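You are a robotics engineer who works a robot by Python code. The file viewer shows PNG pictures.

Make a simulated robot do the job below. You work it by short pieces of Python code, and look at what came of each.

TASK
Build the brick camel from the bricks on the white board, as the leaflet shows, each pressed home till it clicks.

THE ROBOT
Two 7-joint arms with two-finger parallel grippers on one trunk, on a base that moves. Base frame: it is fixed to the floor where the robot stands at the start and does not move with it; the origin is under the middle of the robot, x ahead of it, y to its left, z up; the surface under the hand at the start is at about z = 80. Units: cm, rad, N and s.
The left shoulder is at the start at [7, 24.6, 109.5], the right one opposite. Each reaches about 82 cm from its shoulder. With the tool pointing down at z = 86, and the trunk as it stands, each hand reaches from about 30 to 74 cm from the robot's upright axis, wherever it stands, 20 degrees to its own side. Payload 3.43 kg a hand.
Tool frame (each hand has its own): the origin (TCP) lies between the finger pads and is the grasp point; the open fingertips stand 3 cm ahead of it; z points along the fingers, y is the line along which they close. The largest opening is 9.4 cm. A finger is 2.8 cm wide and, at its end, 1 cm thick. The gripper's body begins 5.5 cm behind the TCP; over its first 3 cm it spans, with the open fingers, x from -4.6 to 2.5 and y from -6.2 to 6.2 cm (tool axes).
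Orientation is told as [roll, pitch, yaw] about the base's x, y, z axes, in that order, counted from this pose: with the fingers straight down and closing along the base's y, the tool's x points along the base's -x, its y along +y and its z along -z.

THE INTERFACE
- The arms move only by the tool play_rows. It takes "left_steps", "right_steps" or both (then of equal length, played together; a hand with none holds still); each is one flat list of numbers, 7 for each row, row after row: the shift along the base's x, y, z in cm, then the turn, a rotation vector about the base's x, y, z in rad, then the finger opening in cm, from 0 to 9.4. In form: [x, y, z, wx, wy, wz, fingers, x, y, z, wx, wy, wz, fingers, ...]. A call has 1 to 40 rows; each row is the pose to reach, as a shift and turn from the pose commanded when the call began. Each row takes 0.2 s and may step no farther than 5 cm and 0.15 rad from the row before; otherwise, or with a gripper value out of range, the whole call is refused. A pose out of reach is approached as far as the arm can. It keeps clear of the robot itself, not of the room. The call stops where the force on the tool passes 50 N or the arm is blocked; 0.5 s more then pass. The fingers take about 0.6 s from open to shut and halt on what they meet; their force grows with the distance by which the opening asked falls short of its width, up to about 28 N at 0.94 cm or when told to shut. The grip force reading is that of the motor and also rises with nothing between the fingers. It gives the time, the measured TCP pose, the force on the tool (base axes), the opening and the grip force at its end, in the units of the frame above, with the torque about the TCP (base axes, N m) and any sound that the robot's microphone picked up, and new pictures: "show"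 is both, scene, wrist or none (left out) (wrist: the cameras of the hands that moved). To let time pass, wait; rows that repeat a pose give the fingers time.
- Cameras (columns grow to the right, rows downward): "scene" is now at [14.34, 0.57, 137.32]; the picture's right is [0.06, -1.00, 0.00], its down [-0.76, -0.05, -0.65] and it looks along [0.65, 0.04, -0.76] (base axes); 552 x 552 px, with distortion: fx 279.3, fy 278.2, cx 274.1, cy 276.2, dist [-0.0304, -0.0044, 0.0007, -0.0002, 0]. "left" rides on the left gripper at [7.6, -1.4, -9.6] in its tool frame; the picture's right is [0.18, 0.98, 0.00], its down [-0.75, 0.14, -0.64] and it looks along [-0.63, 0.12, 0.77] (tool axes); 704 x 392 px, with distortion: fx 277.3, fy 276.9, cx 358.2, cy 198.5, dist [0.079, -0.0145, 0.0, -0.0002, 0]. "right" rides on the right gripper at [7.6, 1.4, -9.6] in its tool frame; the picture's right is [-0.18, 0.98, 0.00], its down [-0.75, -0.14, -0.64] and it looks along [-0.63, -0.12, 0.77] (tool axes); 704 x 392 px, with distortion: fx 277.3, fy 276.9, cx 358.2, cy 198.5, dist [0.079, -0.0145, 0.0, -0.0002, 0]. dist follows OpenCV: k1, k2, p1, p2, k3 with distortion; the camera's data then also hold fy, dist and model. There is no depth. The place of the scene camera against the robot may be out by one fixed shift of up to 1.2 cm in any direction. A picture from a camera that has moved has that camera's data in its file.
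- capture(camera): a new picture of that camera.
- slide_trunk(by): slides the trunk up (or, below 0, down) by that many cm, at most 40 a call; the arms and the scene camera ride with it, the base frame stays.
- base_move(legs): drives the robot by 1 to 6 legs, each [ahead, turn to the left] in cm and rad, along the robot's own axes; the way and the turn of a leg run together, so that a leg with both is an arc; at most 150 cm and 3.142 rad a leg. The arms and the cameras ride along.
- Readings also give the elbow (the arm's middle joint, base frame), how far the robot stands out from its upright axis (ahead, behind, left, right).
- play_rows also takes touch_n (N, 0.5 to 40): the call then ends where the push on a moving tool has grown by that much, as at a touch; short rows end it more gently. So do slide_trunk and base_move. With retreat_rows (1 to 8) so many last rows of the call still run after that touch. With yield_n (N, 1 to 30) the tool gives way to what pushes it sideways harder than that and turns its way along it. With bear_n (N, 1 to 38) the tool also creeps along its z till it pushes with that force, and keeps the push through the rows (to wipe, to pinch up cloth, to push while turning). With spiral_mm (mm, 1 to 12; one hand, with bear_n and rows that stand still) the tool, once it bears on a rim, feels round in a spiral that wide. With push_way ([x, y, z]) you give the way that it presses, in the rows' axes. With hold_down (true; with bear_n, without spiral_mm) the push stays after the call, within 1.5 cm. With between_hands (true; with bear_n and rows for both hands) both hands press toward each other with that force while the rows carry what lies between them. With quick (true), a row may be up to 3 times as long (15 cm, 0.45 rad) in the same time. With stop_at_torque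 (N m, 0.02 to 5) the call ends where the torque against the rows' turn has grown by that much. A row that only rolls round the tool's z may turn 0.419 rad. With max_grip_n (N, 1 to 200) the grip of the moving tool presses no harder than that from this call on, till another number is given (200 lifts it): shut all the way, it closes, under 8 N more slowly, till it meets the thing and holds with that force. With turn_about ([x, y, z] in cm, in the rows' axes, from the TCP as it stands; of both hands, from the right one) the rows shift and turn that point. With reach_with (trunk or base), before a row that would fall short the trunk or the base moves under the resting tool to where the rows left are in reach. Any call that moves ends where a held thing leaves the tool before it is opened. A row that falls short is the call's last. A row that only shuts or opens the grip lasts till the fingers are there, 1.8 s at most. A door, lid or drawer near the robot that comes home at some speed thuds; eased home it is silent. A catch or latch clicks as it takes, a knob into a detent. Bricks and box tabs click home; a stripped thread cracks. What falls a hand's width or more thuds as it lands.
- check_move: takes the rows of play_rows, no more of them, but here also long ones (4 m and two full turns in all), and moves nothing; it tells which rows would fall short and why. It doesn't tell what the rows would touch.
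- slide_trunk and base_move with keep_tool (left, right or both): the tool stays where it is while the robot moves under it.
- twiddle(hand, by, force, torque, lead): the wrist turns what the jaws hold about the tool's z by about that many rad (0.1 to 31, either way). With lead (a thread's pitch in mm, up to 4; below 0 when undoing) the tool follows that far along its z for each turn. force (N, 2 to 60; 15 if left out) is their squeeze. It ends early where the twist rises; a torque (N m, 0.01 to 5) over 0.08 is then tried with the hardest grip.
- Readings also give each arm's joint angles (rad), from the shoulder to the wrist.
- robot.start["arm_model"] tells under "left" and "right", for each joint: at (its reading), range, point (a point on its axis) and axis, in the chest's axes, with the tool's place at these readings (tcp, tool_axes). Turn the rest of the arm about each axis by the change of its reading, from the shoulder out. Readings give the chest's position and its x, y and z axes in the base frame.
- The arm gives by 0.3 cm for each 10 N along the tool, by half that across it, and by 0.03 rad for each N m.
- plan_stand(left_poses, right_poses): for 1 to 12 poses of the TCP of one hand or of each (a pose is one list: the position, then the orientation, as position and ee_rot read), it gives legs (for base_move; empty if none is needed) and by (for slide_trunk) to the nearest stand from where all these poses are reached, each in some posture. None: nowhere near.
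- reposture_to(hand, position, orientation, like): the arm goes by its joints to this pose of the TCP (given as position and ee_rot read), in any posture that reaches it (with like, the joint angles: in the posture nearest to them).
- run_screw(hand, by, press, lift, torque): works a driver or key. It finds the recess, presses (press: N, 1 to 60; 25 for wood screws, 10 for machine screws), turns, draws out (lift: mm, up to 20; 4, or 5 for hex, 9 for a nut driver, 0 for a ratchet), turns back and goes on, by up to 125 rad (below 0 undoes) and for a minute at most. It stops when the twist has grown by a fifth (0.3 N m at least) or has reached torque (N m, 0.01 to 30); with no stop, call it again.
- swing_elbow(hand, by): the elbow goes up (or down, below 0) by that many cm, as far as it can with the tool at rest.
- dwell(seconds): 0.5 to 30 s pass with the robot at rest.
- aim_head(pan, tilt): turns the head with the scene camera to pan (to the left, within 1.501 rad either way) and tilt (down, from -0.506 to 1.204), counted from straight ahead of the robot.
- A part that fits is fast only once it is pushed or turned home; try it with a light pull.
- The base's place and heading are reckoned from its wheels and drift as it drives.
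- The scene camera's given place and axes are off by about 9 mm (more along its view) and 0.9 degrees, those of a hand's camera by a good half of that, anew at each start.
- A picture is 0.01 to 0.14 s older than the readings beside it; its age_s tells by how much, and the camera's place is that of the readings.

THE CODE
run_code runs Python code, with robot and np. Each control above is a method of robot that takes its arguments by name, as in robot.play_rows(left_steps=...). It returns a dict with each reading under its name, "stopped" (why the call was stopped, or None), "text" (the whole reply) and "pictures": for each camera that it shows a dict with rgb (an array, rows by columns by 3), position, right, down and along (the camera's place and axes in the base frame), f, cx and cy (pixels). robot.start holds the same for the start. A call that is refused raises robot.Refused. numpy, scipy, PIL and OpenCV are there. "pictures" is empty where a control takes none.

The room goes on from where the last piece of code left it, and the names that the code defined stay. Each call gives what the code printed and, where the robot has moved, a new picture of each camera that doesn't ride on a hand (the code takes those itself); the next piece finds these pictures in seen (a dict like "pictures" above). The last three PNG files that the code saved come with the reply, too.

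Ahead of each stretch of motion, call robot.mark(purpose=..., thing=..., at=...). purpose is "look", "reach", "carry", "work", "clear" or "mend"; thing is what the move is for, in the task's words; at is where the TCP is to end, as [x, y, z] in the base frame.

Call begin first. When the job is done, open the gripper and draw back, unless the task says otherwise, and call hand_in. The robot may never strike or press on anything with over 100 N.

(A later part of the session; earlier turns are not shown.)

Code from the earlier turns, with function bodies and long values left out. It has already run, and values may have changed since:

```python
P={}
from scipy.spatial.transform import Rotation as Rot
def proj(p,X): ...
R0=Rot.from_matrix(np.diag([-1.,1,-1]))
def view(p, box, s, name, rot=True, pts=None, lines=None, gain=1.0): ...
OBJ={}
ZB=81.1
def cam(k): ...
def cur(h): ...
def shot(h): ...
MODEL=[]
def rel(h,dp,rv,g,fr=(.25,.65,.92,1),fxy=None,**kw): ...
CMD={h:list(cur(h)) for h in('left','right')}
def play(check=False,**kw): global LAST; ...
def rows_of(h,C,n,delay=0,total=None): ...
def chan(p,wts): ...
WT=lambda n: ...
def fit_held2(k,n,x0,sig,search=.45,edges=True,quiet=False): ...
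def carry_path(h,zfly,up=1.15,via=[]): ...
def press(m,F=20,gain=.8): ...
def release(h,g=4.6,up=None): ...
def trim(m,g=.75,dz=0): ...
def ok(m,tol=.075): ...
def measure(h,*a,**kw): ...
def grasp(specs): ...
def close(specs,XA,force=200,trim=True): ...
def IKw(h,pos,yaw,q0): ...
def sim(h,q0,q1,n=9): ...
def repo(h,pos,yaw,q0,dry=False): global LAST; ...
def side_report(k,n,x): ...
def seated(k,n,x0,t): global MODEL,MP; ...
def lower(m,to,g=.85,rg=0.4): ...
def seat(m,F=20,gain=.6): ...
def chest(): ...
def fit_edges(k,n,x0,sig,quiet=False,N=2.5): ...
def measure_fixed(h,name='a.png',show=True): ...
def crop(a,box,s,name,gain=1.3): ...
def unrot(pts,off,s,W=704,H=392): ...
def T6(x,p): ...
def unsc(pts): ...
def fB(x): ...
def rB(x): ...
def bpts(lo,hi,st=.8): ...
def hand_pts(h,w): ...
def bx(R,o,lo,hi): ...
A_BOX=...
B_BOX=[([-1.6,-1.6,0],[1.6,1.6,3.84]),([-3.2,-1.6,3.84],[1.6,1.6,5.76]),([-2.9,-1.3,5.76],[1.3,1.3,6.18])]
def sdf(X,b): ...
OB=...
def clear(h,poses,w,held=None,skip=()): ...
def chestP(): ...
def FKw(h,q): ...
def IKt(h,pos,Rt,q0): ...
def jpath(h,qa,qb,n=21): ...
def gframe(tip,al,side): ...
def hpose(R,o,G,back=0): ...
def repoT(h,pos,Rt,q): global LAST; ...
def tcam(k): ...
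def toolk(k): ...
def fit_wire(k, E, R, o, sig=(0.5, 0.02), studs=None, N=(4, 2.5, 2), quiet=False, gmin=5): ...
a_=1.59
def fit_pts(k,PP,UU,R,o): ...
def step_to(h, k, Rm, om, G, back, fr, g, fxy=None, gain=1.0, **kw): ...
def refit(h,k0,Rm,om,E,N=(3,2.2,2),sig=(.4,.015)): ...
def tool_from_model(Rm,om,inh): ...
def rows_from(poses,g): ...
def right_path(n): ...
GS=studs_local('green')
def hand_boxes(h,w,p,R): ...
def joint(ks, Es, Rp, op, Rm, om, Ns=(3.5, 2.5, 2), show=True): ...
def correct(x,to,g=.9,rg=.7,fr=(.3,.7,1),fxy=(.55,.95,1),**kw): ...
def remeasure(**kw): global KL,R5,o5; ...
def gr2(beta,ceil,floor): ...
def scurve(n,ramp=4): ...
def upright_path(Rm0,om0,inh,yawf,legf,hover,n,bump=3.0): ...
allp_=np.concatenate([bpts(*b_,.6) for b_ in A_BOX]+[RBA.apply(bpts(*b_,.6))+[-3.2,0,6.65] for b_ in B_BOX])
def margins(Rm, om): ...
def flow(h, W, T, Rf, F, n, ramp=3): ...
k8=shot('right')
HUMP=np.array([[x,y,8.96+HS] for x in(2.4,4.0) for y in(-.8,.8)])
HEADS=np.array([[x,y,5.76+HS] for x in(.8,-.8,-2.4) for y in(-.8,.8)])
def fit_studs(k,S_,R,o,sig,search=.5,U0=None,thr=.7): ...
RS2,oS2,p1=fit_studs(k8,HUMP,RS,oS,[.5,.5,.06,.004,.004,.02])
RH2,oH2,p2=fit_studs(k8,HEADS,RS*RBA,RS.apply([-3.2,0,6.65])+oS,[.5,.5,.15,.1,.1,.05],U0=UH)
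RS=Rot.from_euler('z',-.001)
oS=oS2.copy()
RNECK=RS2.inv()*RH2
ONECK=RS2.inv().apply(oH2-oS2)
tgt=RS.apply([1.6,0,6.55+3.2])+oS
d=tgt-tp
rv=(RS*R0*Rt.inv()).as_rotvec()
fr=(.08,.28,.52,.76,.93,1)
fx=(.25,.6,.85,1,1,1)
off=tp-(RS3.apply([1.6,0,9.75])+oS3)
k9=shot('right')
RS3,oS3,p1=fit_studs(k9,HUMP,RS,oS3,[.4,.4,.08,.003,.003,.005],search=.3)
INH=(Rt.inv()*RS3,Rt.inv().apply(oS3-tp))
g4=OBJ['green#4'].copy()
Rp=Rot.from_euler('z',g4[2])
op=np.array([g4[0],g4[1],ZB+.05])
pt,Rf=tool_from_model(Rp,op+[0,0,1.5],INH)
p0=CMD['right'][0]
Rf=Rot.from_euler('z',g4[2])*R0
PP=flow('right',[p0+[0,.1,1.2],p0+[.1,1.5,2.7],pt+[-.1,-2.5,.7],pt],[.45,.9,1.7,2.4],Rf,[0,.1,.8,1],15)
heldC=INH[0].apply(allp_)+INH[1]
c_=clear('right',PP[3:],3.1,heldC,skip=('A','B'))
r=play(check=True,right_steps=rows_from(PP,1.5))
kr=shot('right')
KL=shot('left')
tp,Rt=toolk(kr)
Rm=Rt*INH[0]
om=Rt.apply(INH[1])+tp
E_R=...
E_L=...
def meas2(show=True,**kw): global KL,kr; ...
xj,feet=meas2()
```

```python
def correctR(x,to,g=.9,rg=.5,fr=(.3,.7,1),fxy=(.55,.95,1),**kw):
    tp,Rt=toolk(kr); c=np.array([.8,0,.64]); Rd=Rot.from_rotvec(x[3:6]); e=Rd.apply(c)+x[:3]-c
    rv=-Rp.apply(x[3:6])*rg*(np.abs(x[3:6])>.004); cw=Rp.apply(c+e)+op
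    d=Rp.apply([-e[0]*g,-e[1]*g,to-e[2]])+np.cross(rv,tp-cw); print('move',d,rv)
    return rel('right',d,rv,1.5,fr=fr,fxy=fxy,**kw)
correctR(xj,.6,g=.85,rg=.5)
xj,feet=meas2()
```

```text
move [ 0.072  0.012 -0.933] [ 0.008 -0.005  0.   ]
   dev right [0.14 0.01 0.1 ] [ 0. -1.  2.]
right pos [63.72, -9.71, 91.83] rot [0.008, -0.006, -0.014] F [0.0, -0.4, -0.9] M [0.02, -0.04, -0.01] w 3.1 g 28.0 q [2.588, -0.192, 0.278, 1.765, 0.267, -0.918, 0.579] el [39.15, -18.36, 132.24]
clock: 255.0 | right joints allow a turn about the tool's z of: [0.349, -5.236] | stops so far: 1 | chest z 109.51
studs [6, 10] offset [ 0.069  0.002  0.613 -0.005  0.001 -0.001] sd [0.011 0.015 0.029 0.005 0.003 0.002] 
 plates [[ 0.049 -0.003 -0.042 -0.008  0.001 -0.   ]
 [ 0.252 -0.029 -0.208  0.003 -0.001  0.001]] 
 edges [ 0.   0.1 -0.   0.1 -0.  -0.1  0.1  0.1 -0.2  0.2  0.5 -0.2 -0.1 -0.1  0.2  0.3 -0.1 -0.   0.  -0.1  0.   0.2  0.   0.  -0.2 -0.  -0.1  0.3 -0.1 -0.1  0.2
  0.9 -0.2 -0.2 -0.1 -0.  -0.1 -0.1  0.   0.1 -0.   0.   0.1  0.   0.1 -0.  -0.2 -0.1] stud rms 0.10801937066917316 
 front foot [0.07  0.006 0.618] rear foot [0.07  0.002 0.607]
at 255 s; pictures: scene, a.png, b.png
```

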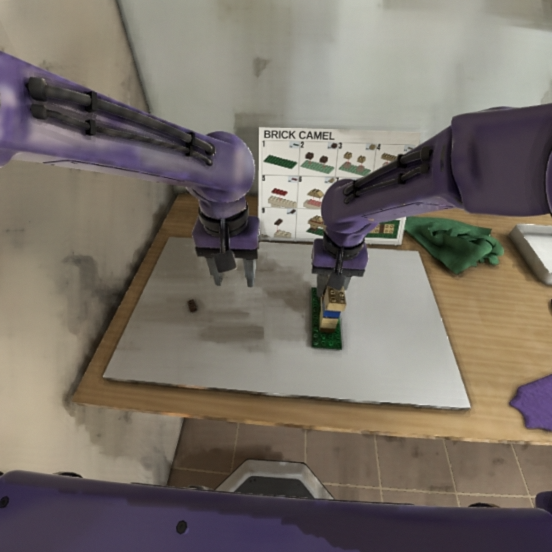

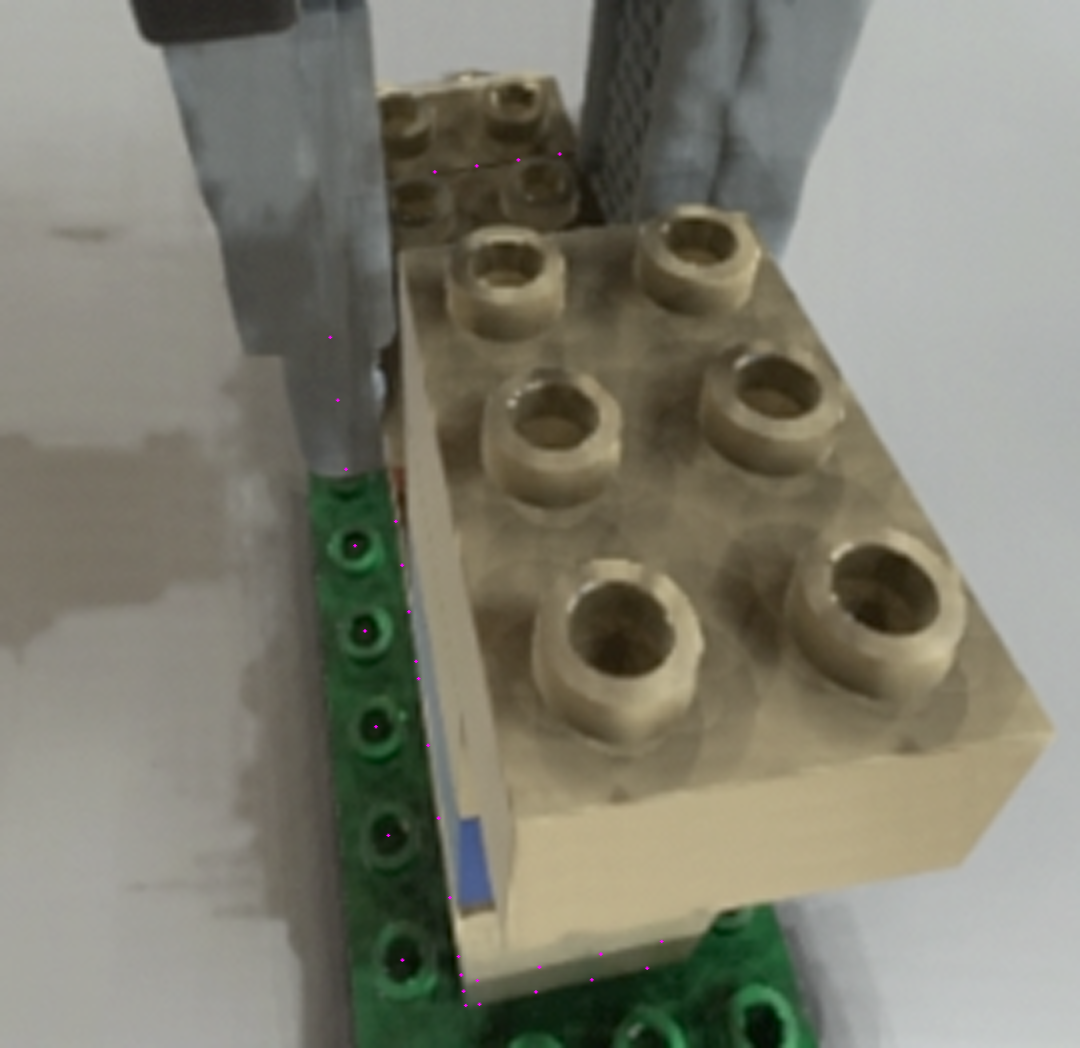

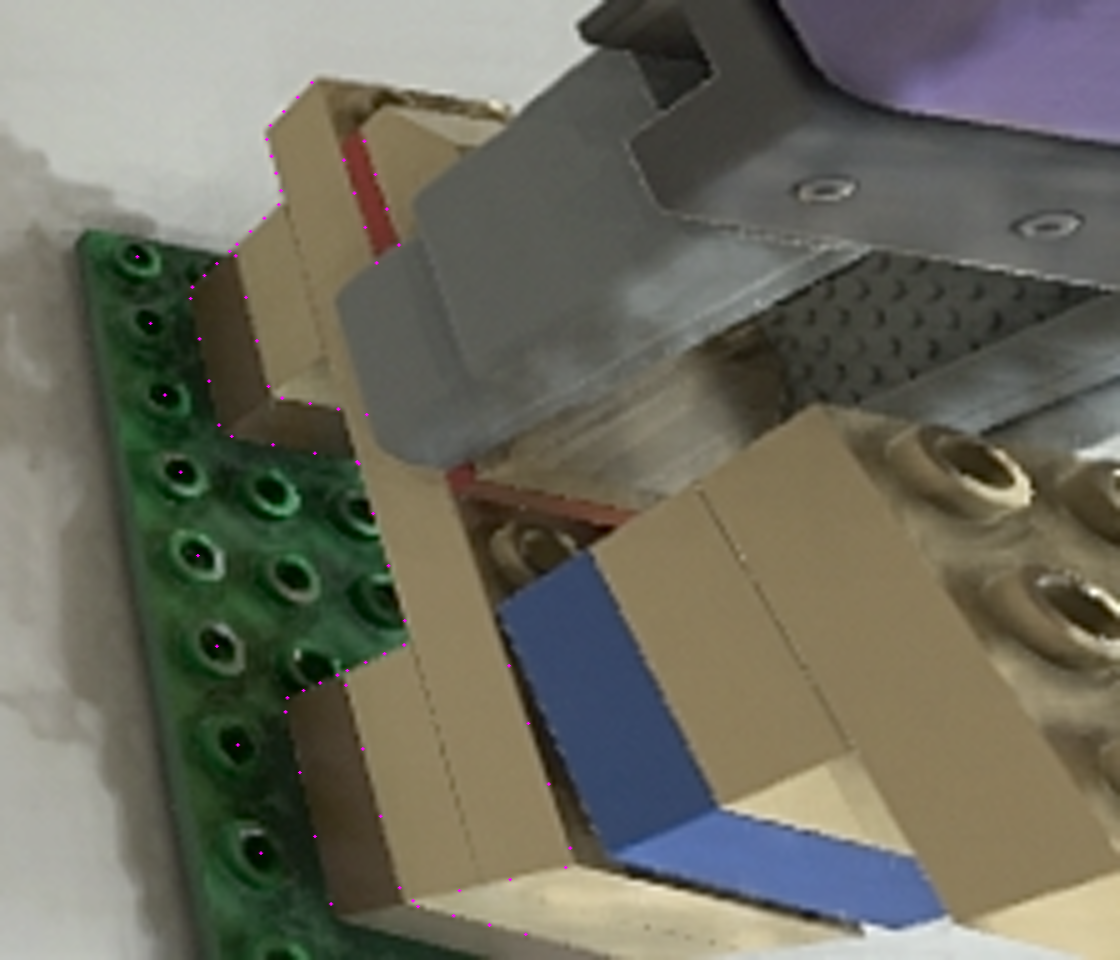

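```python
robot.mark(purpose='work',thing='camel body',at=[float(a) for a in cur('right')[0]-[.07,0,.61]])
r=play(right_steps=[-.04,0,-.1,0,0,0,1.5, -.06,0,-.24,0,0,0,1.5, -.06,0,-.36,0,0,0,1.5])
xj,feet=meas2(show=False)
```

```text
dev right [ 0.04 -0.06  0.16] [-2. -2.  0.]
right pos [63.6, -9.78, 91.55] rot [0.006, -0.007, -0.015] F [-0.1, -0.3, 1.7] M [0.01, 0.01, 0.0] w 3.1 g 28.1 q [2.587, -0.194, 0.278, 1.77, 0.264, -0.908, 0.576] el [38.93, -18.23, 131.98]
clock: 255.9 | right joints allow a turn about the tool's z of: [0.349, -5.236] | stops so far: 1 | chest z 109.52
studs [6, 10] offset [ 0.008 -0.026  0.396 -0.006 -0.004 -0.002] sd [0.012 0.016 0.03  0.005 0.004 0.002] 
 plates [[ 0.016  0.071 -0.113 -0.007  0.003  0.003]
 [ 0.215 -0.038 -0.222  0.002 -0.001  0.004]] 
 edges [ 0.   0.  -0.  -0.  -0.  -0.1  0.2  0.  -0.3  0.1  0.4 -0.2 -0.2  0.2  0.5  0.2 -0.2  0.  -0.1 -0.2  0.1  0.2  0.1  0.1 -0.1 -0.1  0.  -0.1 -0.3 -0.1  0.2
  1.5 -0.2 -0.2 -0.1 -0.1  0.  -0.   1.3 -0.2 -0.3 -0.2  0.1  0.1 -0.   0.1 -0.1  0.1] stud rms 0.09858118174665972 
 front foot [ 0.005 -0.015  0.383] rear foot [ 0.005 -0.031  0.415]
at 256 s; pictures: scene
```

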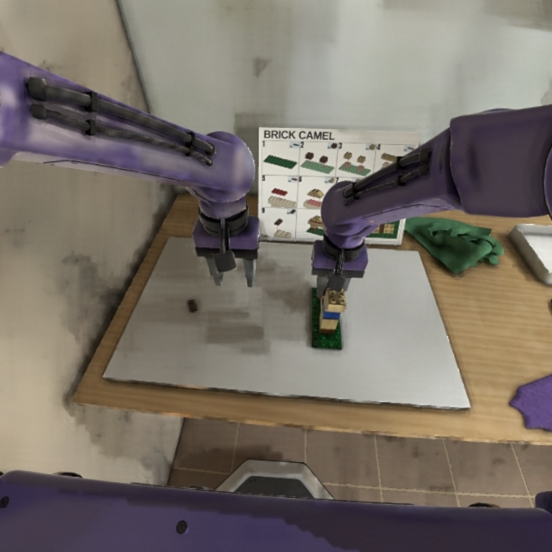

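```python
r=play(right_steps=[float(a) for z in(.12,.32,.54,.76,.95,1.05,1.05) for a in [-.02*z,.01*z,-z,0,0,0,1.5]])
xj,feet=meas2()
```

```text
dev right [0.03 0.06 0.89] [-1. -0.  4.]
right pos [63.58, -9.66, 91.27] rot [0.006, -0.006, -0.011] F [0.4, -1.3, 19.1] M [-0.06, 0.24, 0.09] w 3.1 g 28.1 q [2.573, -0.197, 0.274, 1.761, 0.262, -0.902, 0.574] el [39.24, -18.02, 131.69]
clock: 257.3 | right joints allow a turn about the tool's z of: [0.349, -5.236] | heard: click, click | stops so far: 1 | chest z 109.56
studs [6, 10] offset [-0.01  -0.041  0.055 -0.011  0.003 -0.002] sd [0.012 0.015 0.029 0.005 0.004 0.002] 
 plates [[-0.062 -0.03  -0.067 -0.008  0.002  0.003]
 [ 0.158 -0.111 -0.155  0.002 -0.002  0.004]] 
 edges [-0.2 -0.1 -0.1  0.   0.1  0.   0.1 -0.  -0.2  0.2  0.5 -0.2 -0.1 -0.1 -0.   0.   0.1 -0.1  0.   0.1  0.1  0.1  0.1  0.1 -0.1 -0.1 -0.5 -0.2 -0.3 -0.3  0.
  0.2 -0.  -0.1  0.  -0.1 -0.  -0.1  0.8  1.5 -0.4 -0.3  0.2  0.  -0.   0.  -0.1  0. ] stud rms 0.09744633798018204 
 front foot [-0.008 -0.026  0.064] rear foot [-0.008 -0.045  0.042]
at 257 s; pictures: scene, a.png, b.png
```

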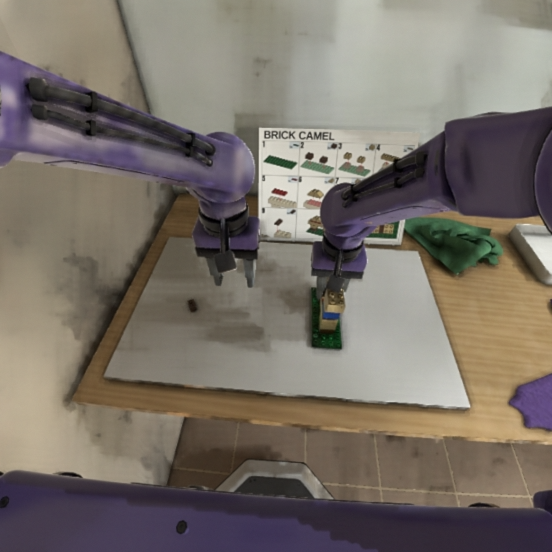

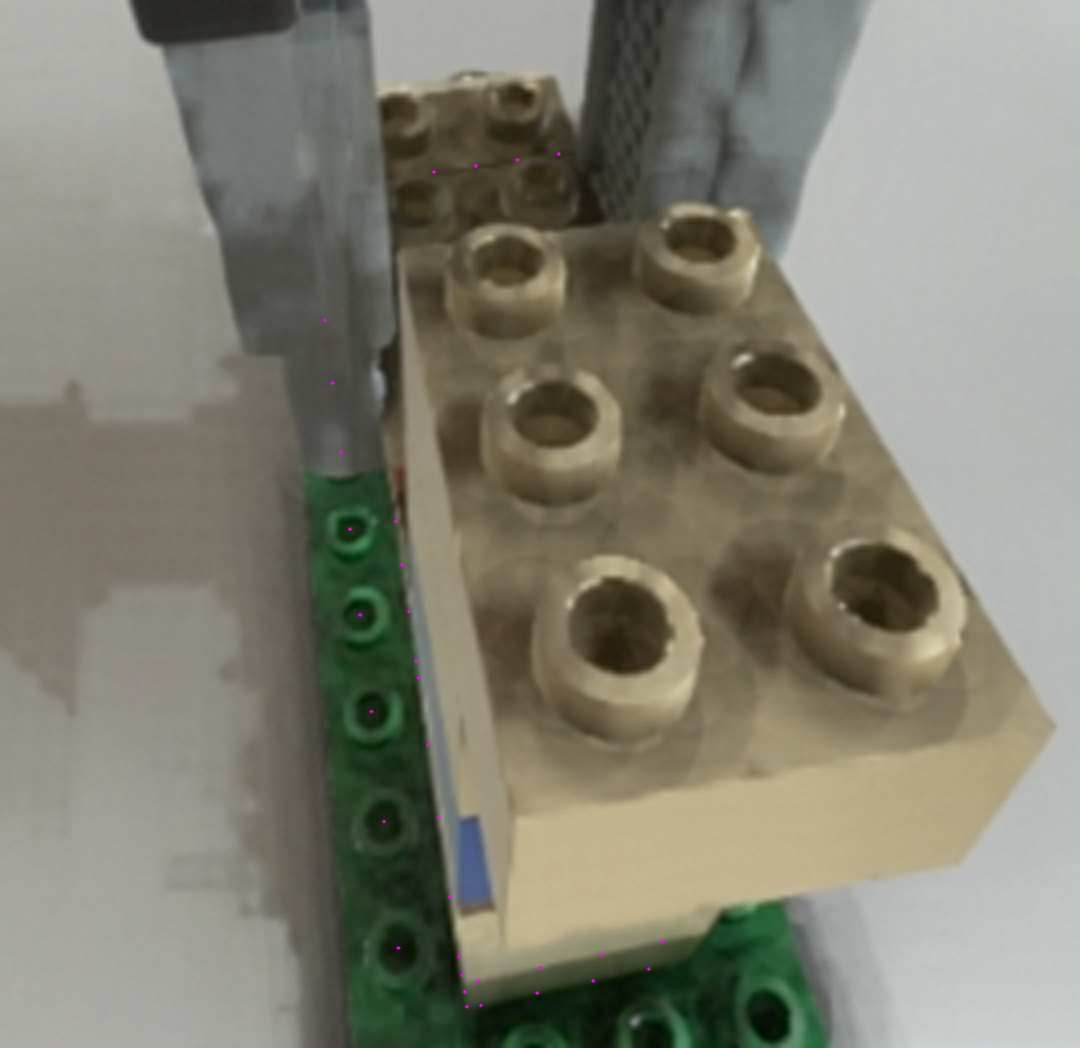

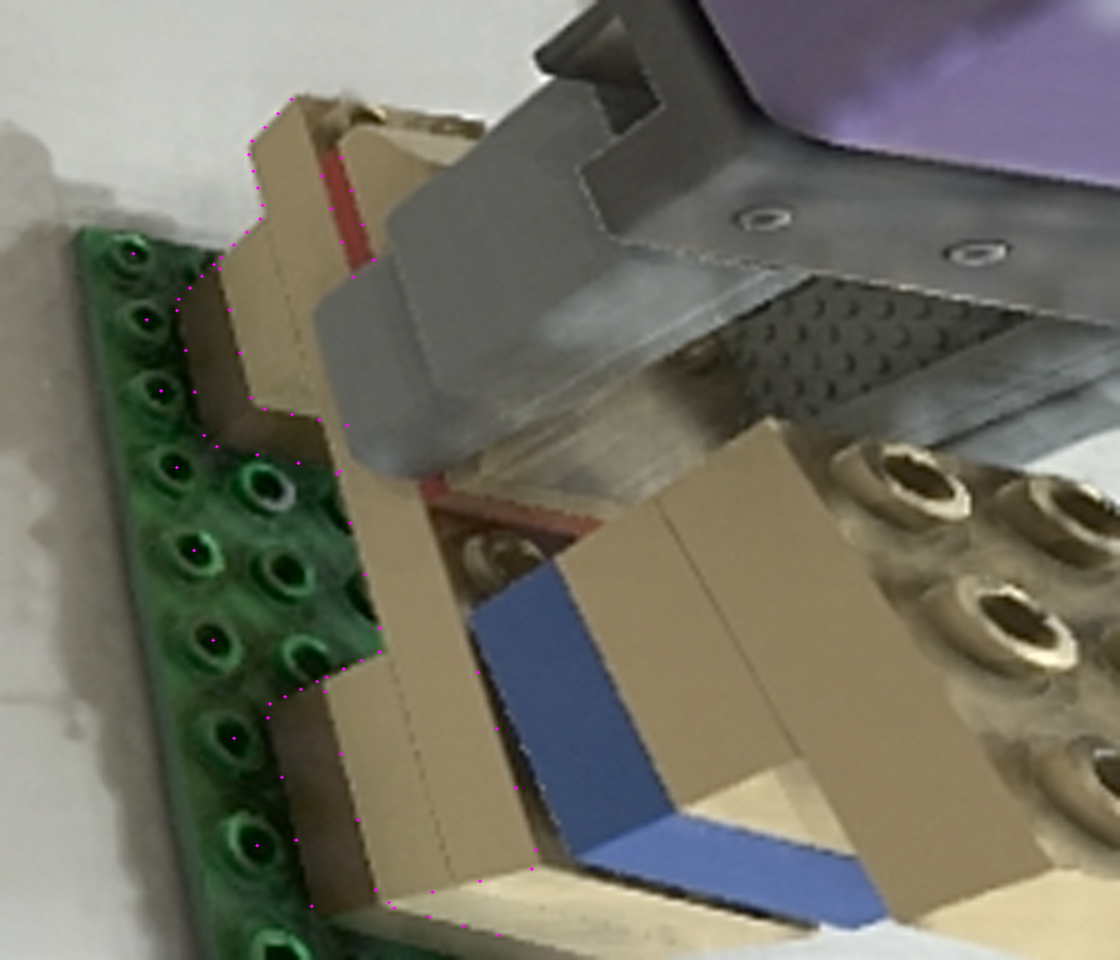

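```python
r=play(right_steps=[float(a) for z in(.25,.5,.7,.7) for a in [0,.04*z,-z,0,0,0,1.5]])
xj,feet=meas2(show=False)
```

```text
dev right [0.01 0.02 1.55] [ -2. -10.   2.]
right pos [63.56, -9.68, 91.23] rot [0.005, -0.016, -0.013] F [0.9, -3.9, 33.3] M [-0.21, 0.08, 0.02] w 3.11 g 28.0 q [2.571, -0.201, 0.272, 1.763, 0.257, -0.89, 0.572] el [39.57, -17.84, 131.91]
clock: 258.2 | right joints allow a turn about the tool's z of: [0.349, -4.712] | heard: click | stops so far: 1 | chest z 109.46
studs [6, 10] offset [ 0.01  -0.027  0.018 -0.007 -0.    -0.002] sd [0.012 0.016 0.03  0.006 0.004 0.002] 
 plates [[ 0.088  0.021 -0.059 -0.011  0.002  0.003]
 [ 0.159  0.006 -0.23   0.004 -0.     0.006]] 
 edges [-0.2  0.   0.   0.   0.  -0.1  0.1  0.  -0.2  0.1  0.4 -0.2  0.  -0.1 -0.1 -0.1  0.  -0.1  0.1  0.1  0.1  0.1  0.2  0.  -0.1 -0.  -0.1 -0.1 -0.2 -0.3 -0.1
  1.4  0.9 -0.2 -0.2 -0.2 -0.1 -0.   1.3  1.6 -0.1 -0.3  0.1  0.1 -0.1  0.  -0.2 -0. ] stud rms 0.12011333798706247 
 front foot [ 0.01  -0.016  0.018] rear foot [ 0.01  -0.032  0.019]
at 258 s; pictures: scene
```

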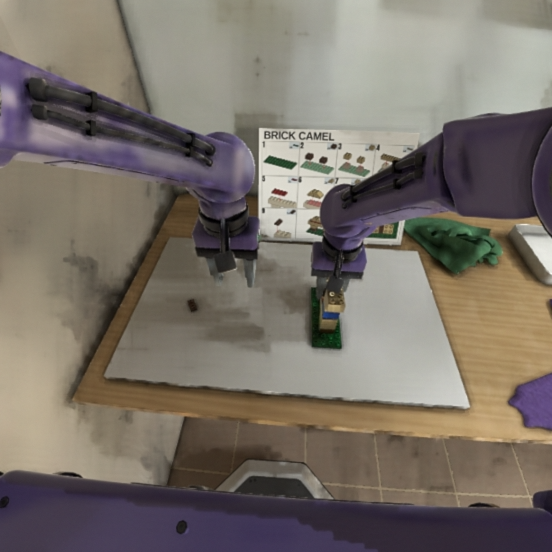

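```python
u=cur('right')[0][2]-CMD['right'][0][2]+.06
robot.mark(purpose='clear',thing='camel body',at=[float(a) for a in cur('right')[0]])
play(right_steps=[float(a) for a in [0,0,u*.4,0,0,0,1.5, 0,0,u*.8,0,0,0,1.5, 0,0,u,0,0,0,1.5, 0,0,u,0,0,0,5.8]])
MODEL[:]=[m_ for m_ in MODEL if m_[0] not in('blue','tanR','head')]
k=shot('right'); tp,Rt=toolk(k)
RS3,oS3,p1=fit_studs(k,HUMP,Rp,op+[0,0,0],[.4,.4,.08,.003,.003,.005],search=.35)
RH3,oH3,p2=fit_studs(k,HEADS,RS3*RNECK,RS3.apply(ONECK)+oS3,[.3,.3,.15,.02,.02,.02],search=.3,thr=.6)
print('neck in camel',RS3.inv().apply(oH3-oS3),(RS3.inv()*RH3).as_euler('xyz'))
OB['A']=[bx(RS3,oS3,*b_) for b_ in A_BOX]; OB['B']=[bx(RH3,oH3,*b_) for b_ in B_BOX]; OB['plate']=[bx(RS3,oS3,[-8,-3.2,0],[8,3.2,1.06])]
GH=(np.array([-.2,0,3.95+3.2]),R0)
ph,Rh=hpose(RH3,oH3,GH); p0=CMD['right'][0]; ph=ph+(cur('right')[0]-tp)*.5; print(p0,ph)
PP=flow('right',[p0+(ph-p0)*[.25,.5,.6],ph],[.5,1.1],Rh,[.5,1],8,ramp=2.5)
c_=clear('right',PP,5.8); assert min(v[0] for v in c_.values())>.85
robot.mark(purpose='mend',thing='camel neck',at=[float(a) for a in ph])
play(check=True,right_steps=rows_from(PP,5.6))
k=shot('right'); tp,Rt=toolk(k)
RH4,oH4,p2=fit_studs(k,HEADS,RH3,oH3,[.3,.3,.15,.01,.01,.01],search=.3,thr=.6)
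p_,R_=hpose(RH4,oH4,GH); print('hand off',tp-p_,(Rt*R_.inv()).as_rotvec())
view(P[k],(200,110,520,392),4,'a.png',pts=p2,gain=1.3)
```

```text
dev right [-0.05  0.05 -0.13] [ 4. -3.  1.]
right pos [63.5, -9.65, 91.16] rot [0.011, -0.009, -0.014] F [-0.2, -0.6, -0.3] M [0.0, -0.02, -0.01] w 5.81 g 0.0 q [2.581, -0.194, 0.278, 1.775, 0.26, -0.892, 0.571] el [39.25, -18.05, 131.94]
clock: 259.3 | right joints allow a turn about the tool's z of: [0.349, -5.236] | stops so far: 1 | chest z 109.52
studs 3 rms 0.12 pose [62.027 -9.62  81.524] [-0.001 -0.    -0.014] centre [65.223 -9.66  90.885]
studs 6 rms 0.15 pose [58.801 -9.585 88.235] [ 0.043  0.137 -0.014] centre [58.846 -9.851 94.441]
neck in camel [-3.223 -0.015  6.712] [0.044 0.138 0.001]
[63.535 -9.685 91.258] [59.604 -9.957 95.297]
   clearance {('fingers', 'A'): (1.16, 4), ('fingers', 'B'): (1.24, 8), ('body', 'B'): (2.52, 0)} of 9
   dev right [-0.06  0.01 -0.17] [ 5. -2. -5.]
right pos [59.54, -9.95, 95.13] rot [0.048, 0.135, -0.018] F [-0.1, 0.4, -0.7] M [0.01, -0.01, 0.0] w 5.63 g 0.0 q [2.683, -0.103, 0.319, 1.827, 0.351, -1.119, 0.632] el [36.84, -20.66, 134.03]
clock: 261.3 | right joints allow a turn about the tool's z of: [0.873, -5.411] | stops so far: 1 | chest z 109.54
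studs 6 rms 0.1 pose [58.674 -9.743 88.166] [ 0.042  0.133 -0.007] centre [ 58.695 -10.     94.373]
hand off [ 0.065  0.079 -0.045] [ 0.005 -0.    -0.011]
at 261 s; pictures: scene, a.png
```

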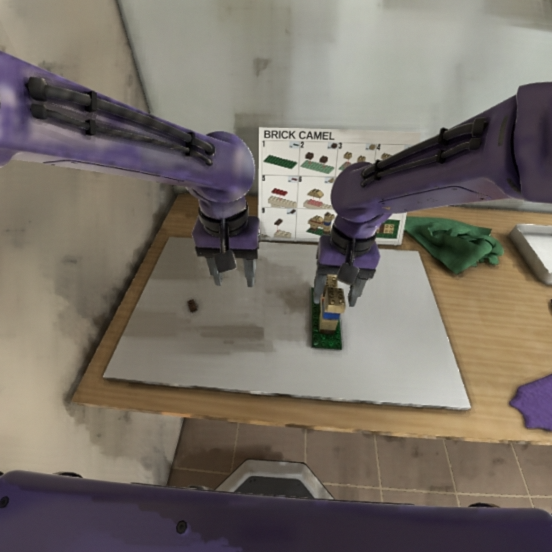

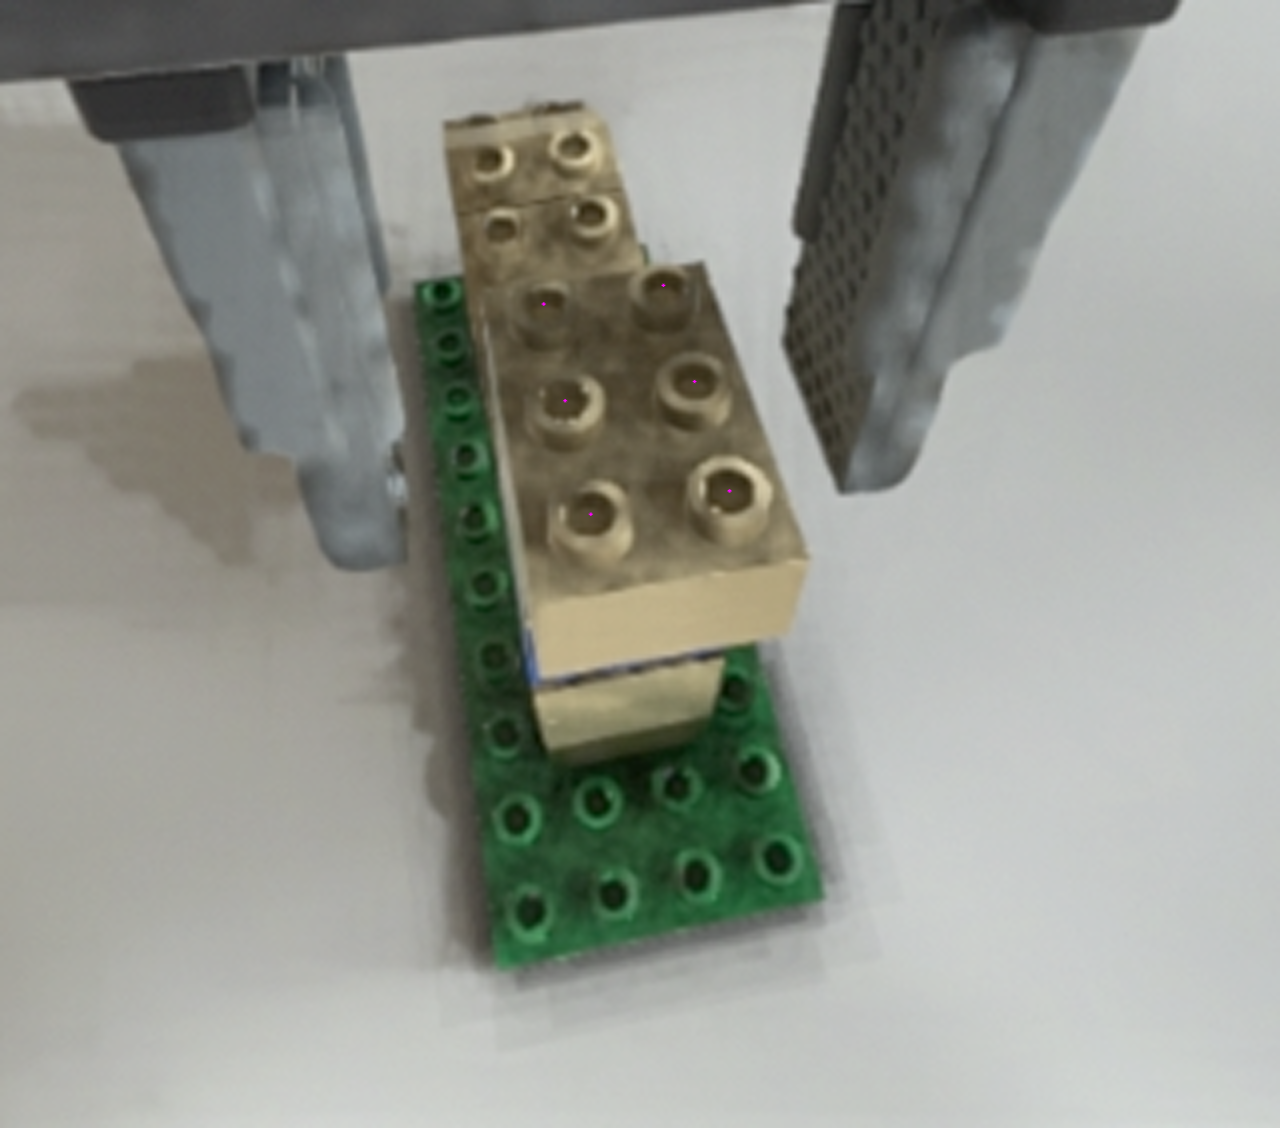

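```python
r=play(right_steps=[0,-.05,0,0,0,.003,4.2, 0,-.06,0,0,0,.004,3.5, 0,-.06,0,0,0,.004,1.5])
VIS=np.r_[GS[(GS[:,0]<-5)|((GS[:,1]>2)&(GS[:,0]<1))],HUMP[HUMP[:,1]<0]]
def neck_gap(show=True):
    global RH4,oH4,RS3,oS3
    k=shot('right'); tp,Rt=toolk(k)
    RS3,oS3,p1=fit_studs(k,VIS,RS3,oS3,[.4,.4,.15,.005,.005,.02],search=.35,thr=.75)
    RH4,oH4,p2=fit_studs(k,HEADS,Rt*INB[0],Rt.apply(INB[1])+tp,[.15,.05,.1,.006,.01,.006],search=.25,thr=.6)
    e=RS3.inv().apply(oH4-oS3)-[-3.2,0,6.4]; rv=(RS3.inv()*RH4).as_rotvec(); print('neck off its seat',e,rv)
    if show: view(P[k],(200,110,520,392),4,'a.png',pts=p1+p2,gain=1.3)
    return k,e,rv
INB=(GH[1].inv(),-GH[1].inv().apply(GH[0]+[.065,0,-.045]))
kn,e,rv=neck_gap()
```

```text
dev right [-0.01  0.01 -0.06] [ 3. -2.  4.]
right pos [59.58, -10.01, 95.2] rot [0.047, 0.135, -0.006] F [-1.0, 0.3, 0.6] M [-0.03, 0.0, -0.03] w 3.07 g 27.5 q [2.681, -0.099, 0.318, 1.827, 0.347, -1.122, 0.625] el [37.21, -20.92, 134.32]
clock: 262.3 | right joints allow a turn about the tool's z of: [0.873, -5.411] | stops so far: 1 | chest z 109.54
studs 13 rms 0.18 pose [61.894 -9.672 81.348] [-0.005  0.001 -0.014] centre [58.248 -9.037 83.577]
studs 6 rms 0.57 pose [58.745 -9.56  88.095] [ 0.044  0.131 -0.004] centre [58.753 -9.831 94.301]
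neck off its seat [0.043 0.03  0.344] [0.049 0.13  0.008]
at 262 s; pictures: scene, a.png
```

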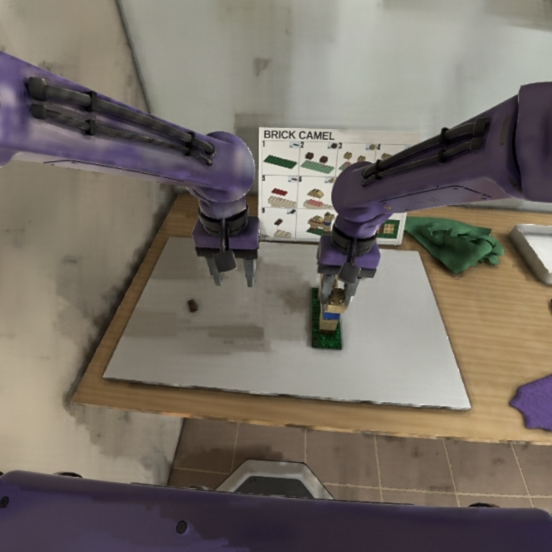

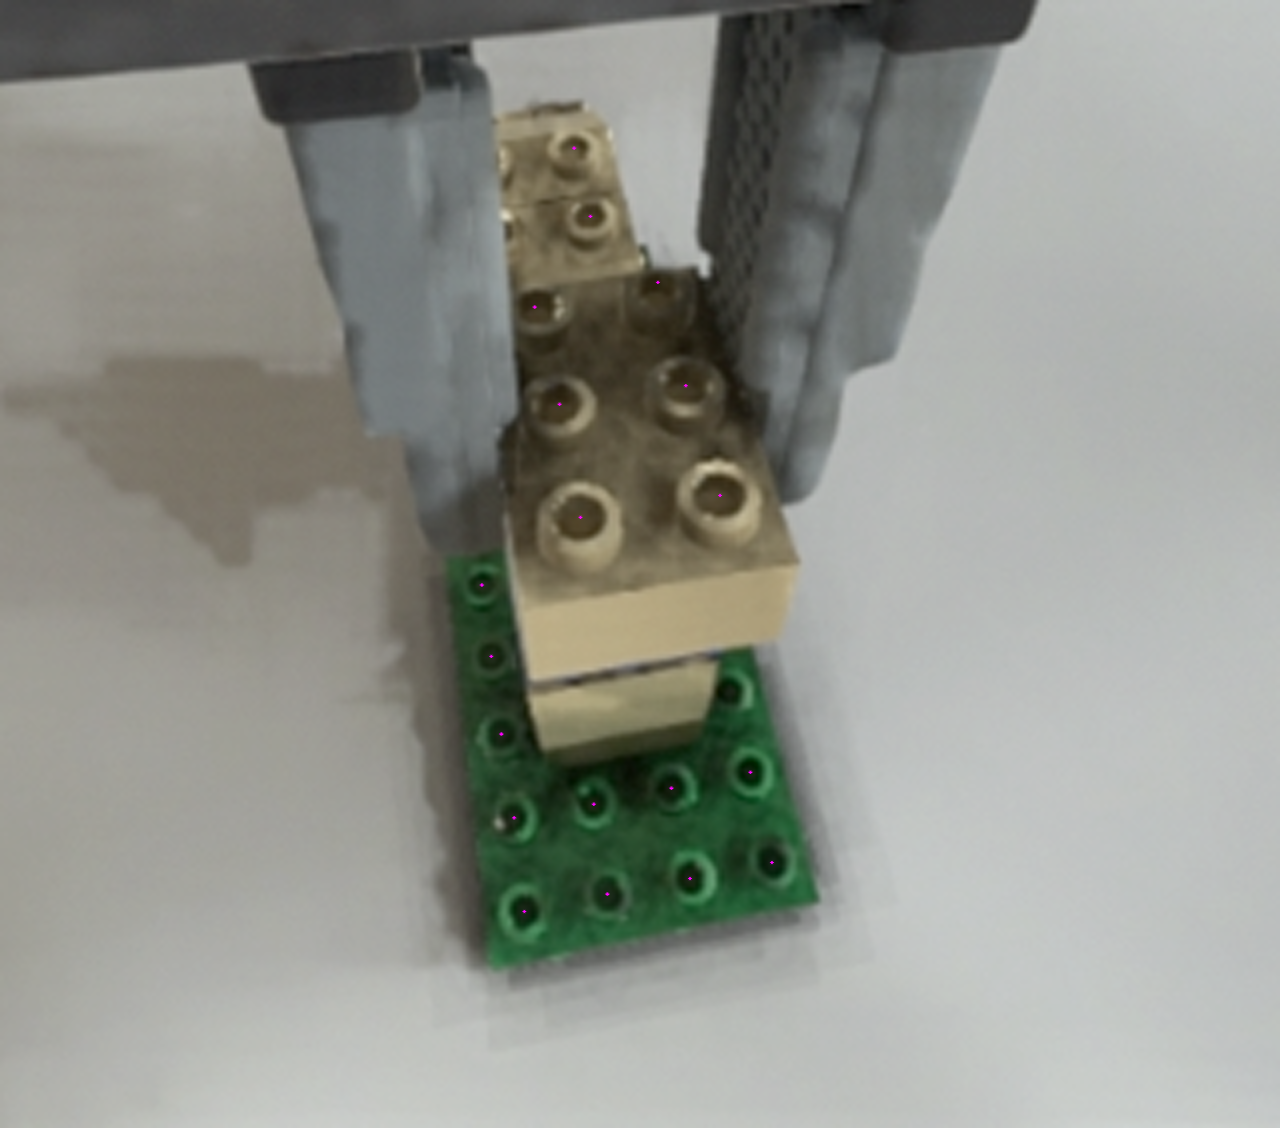

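```python
tp,Rt=toolk(kn); INB=(Rt.inv()*RH4,Rt.inv().apply(oH4-tp))
rvw=-RS3.apply(rv*[.95,1,.5]); dw=-RS3.apply(e*[.6,.6,1]); arm=tp-oH4; rows=[]
for s,pre in zip(scurve(8,2)[1:],(.08,.16,.22,.27,.31,.35,.38,.4)):
    Rr=Rot.from_rotvec(rvw*s); rows+=[*(dw*s+Rr.apply(arm)-arm-[0,0,pre]),*(rvw*s),1.5]
print(rows[-7:])
robot.mark(purpose='work',thing='camel neck',at=[float(a) for a in cur('right')[0]+rows[-7:-4]])
r=play(right_steps=[float(a) for a in rows])
kn,e,rv=neck_gap()
```

```text
[np.float64(-0.9480216925616167), np.float64(0.32133500897856254), np.float64(-0.690872138888691), np.float64(-0.048055457563802265), np.float64(-0.1293330047063727), np.float64(-0.0031871974836612123), 1.5]
   dev right [0.08 0.13 0.47] [-4. -7.  1.]
right pos [58.72, -9.56, 95.02] rot [-0.005, -0.001, -0.015] F [2.8, -1.0, 9.6] M [-0.02, -0.19, 0.01] w 3.07 g 28.0 q [2.786, -0.171, 0.342, 1.948, 0.288, -0.935, 0.618] el [34.31, -18.75, 135.1]
clock: 264.3 | right joints allow a turn about the tool's z of: [0.698, -5.411] | heard: click | stops so far: 1 | chest z 109.54
studs 13 rms 0.19 pose [61.87  -9.77  81.545] [-0.003 -0.    -0.013] centre [58.22  -9.144 83.771]
studs 6 rms 0.57 pose [58.748 -9.692 87.975] [-0.009 -0.008 -0.013] centre [57.9   -9.627 94.128]
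neck off its seat [0.079 0.017 0.031] [-0.006 -0.008 -0.   ]
at 264 s; pictures: scene, a.png
```

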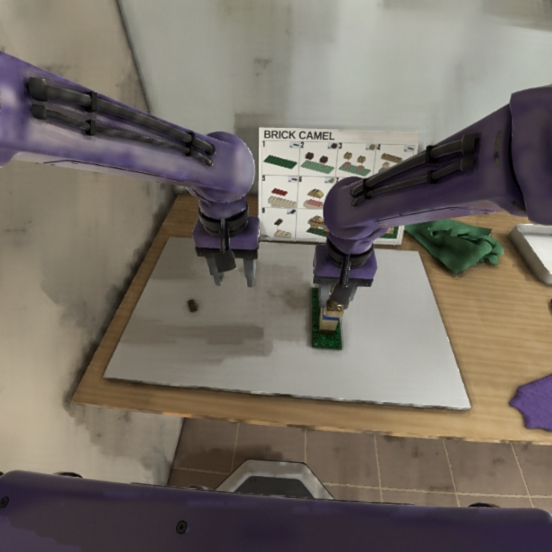

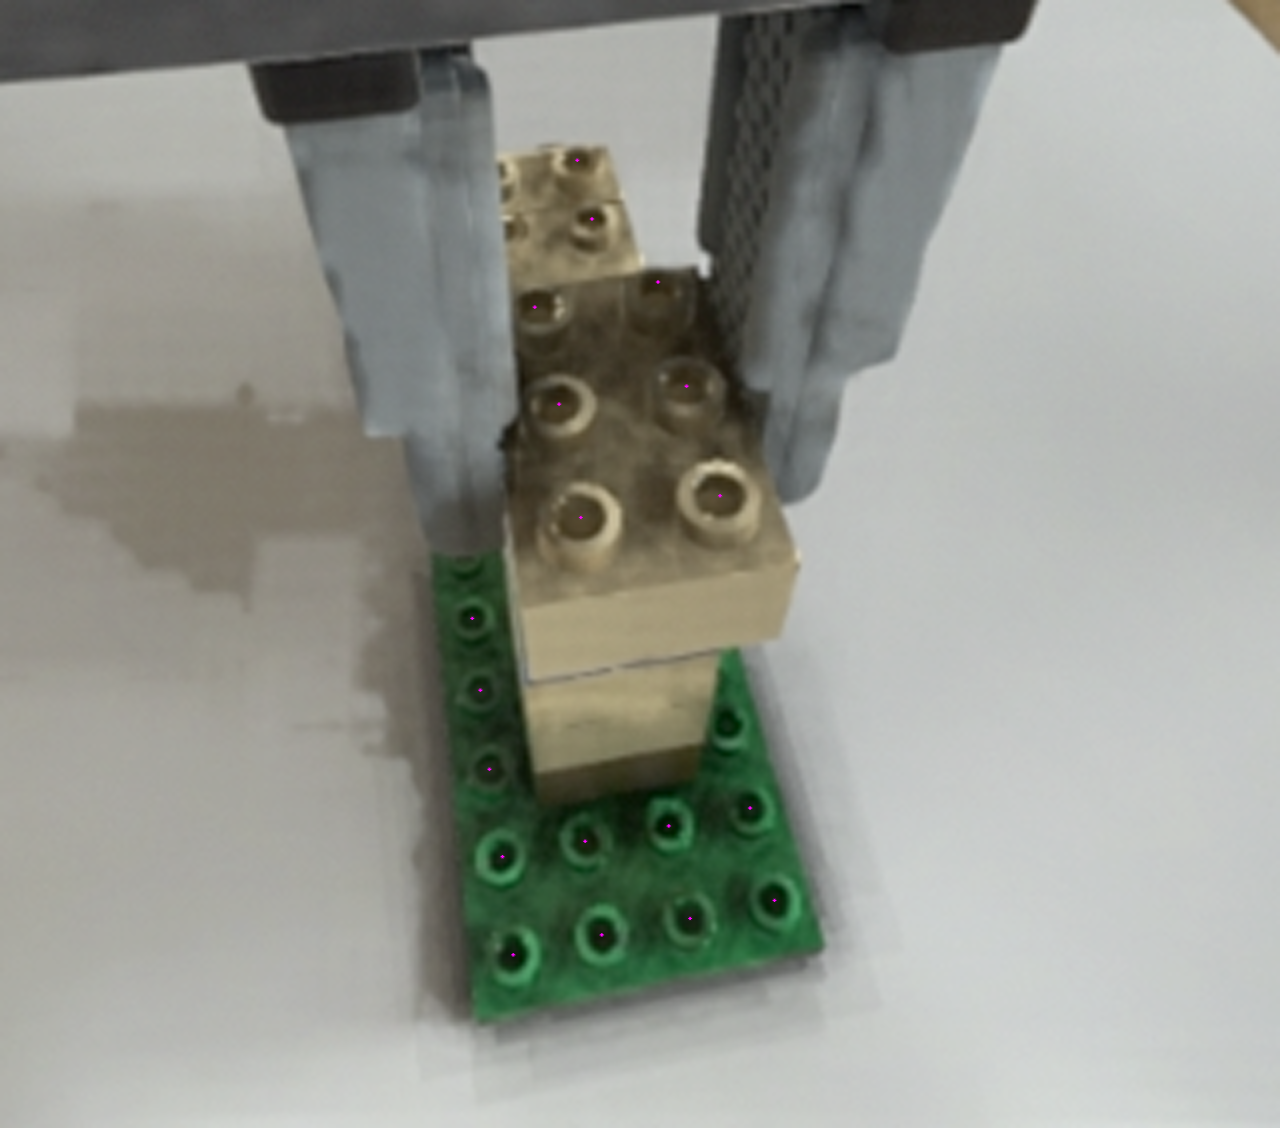

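```python
r=play(right_steps=[.04,.04,-.25,0,0,0,1.5, .06,.08,-.55,0,0,0,1.5, .06,.08,-.55,0,0,0,1.5])
assert 'pop' not in r['text']
u=cur('right')[0][2]-CMD['right'][0][2]
robot.mark(purpose='work',thing='camel neck',at=[float(a) for a in cur('right')[0]+[0,0,.35]])
r=play(right_steps=[float(a) for a in [0,0,u*.5,0,0,0,1.5, 0,0,u*.95,0,0,0,1.5, 0,0,u+.25,0,0,0,1.5, 0,0,u+.42,0,0,0,1.5]])
oS3=oS3+[0,0,.35]
kn,e,rv=neck_gap()
KL=shot('left'); view(P[KL],(480,170,704,392),5,'b.png',gain=1.3)
```

```text
dev right [0.01 0.07 1.01] [-5. -9.  1.]
right pos [58.71, -9.54, 95.01] rot [-0.006, -0.003, -0.015] F [2.3, -4.0, 23.7] M [-0.05, -0.09, 0.0] w 3.07 g 28.0 q [2.78, -0.175, 0.342, 1.941, 0.288, -0.937, 0.62] el [34.49, -18.68, 135.02]
clock: 265.1 | right joints allow a turn about the tool's z of: [0.524, -5.411] | stops so far: 1 | chest z 109.56
   dev right [0.01 0.1  0.05] [-1.  5. -1.]
right pos [58.71, -9.51, 95.48] rot [-0.003, 0.011, -0.017] F [0.4, -0.2, -0.8] M [0.0, 0.05, 0.01] w 3.07 g 28.3 q [2.789, -0.166, 0.344, 1.936, 0.298, -0.969, 0.63] el [33.86, -18.93, 135.13]
clock: 266.5 | right joints allow a turn about the tool's z of: [0.698, -5.411] | stops so far: 1 | chest z 109.47
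studs 13 rms 0.16 pose [61.736 -9.553 81.803] [-0.007  0.003 -0.014] centre [58.093 -8.916 84.037]
studs 6 rms 0.55 pose [58.619 -9.43  88.242] [-0.009  0.004 -0.014] centre [57.847 -9.366 94.405]
neck off its seat [0.065 0.034 0.031] [-0.001  0.002 -0.   ]
at 266 s; pictures: scene, a.png, b.png
```

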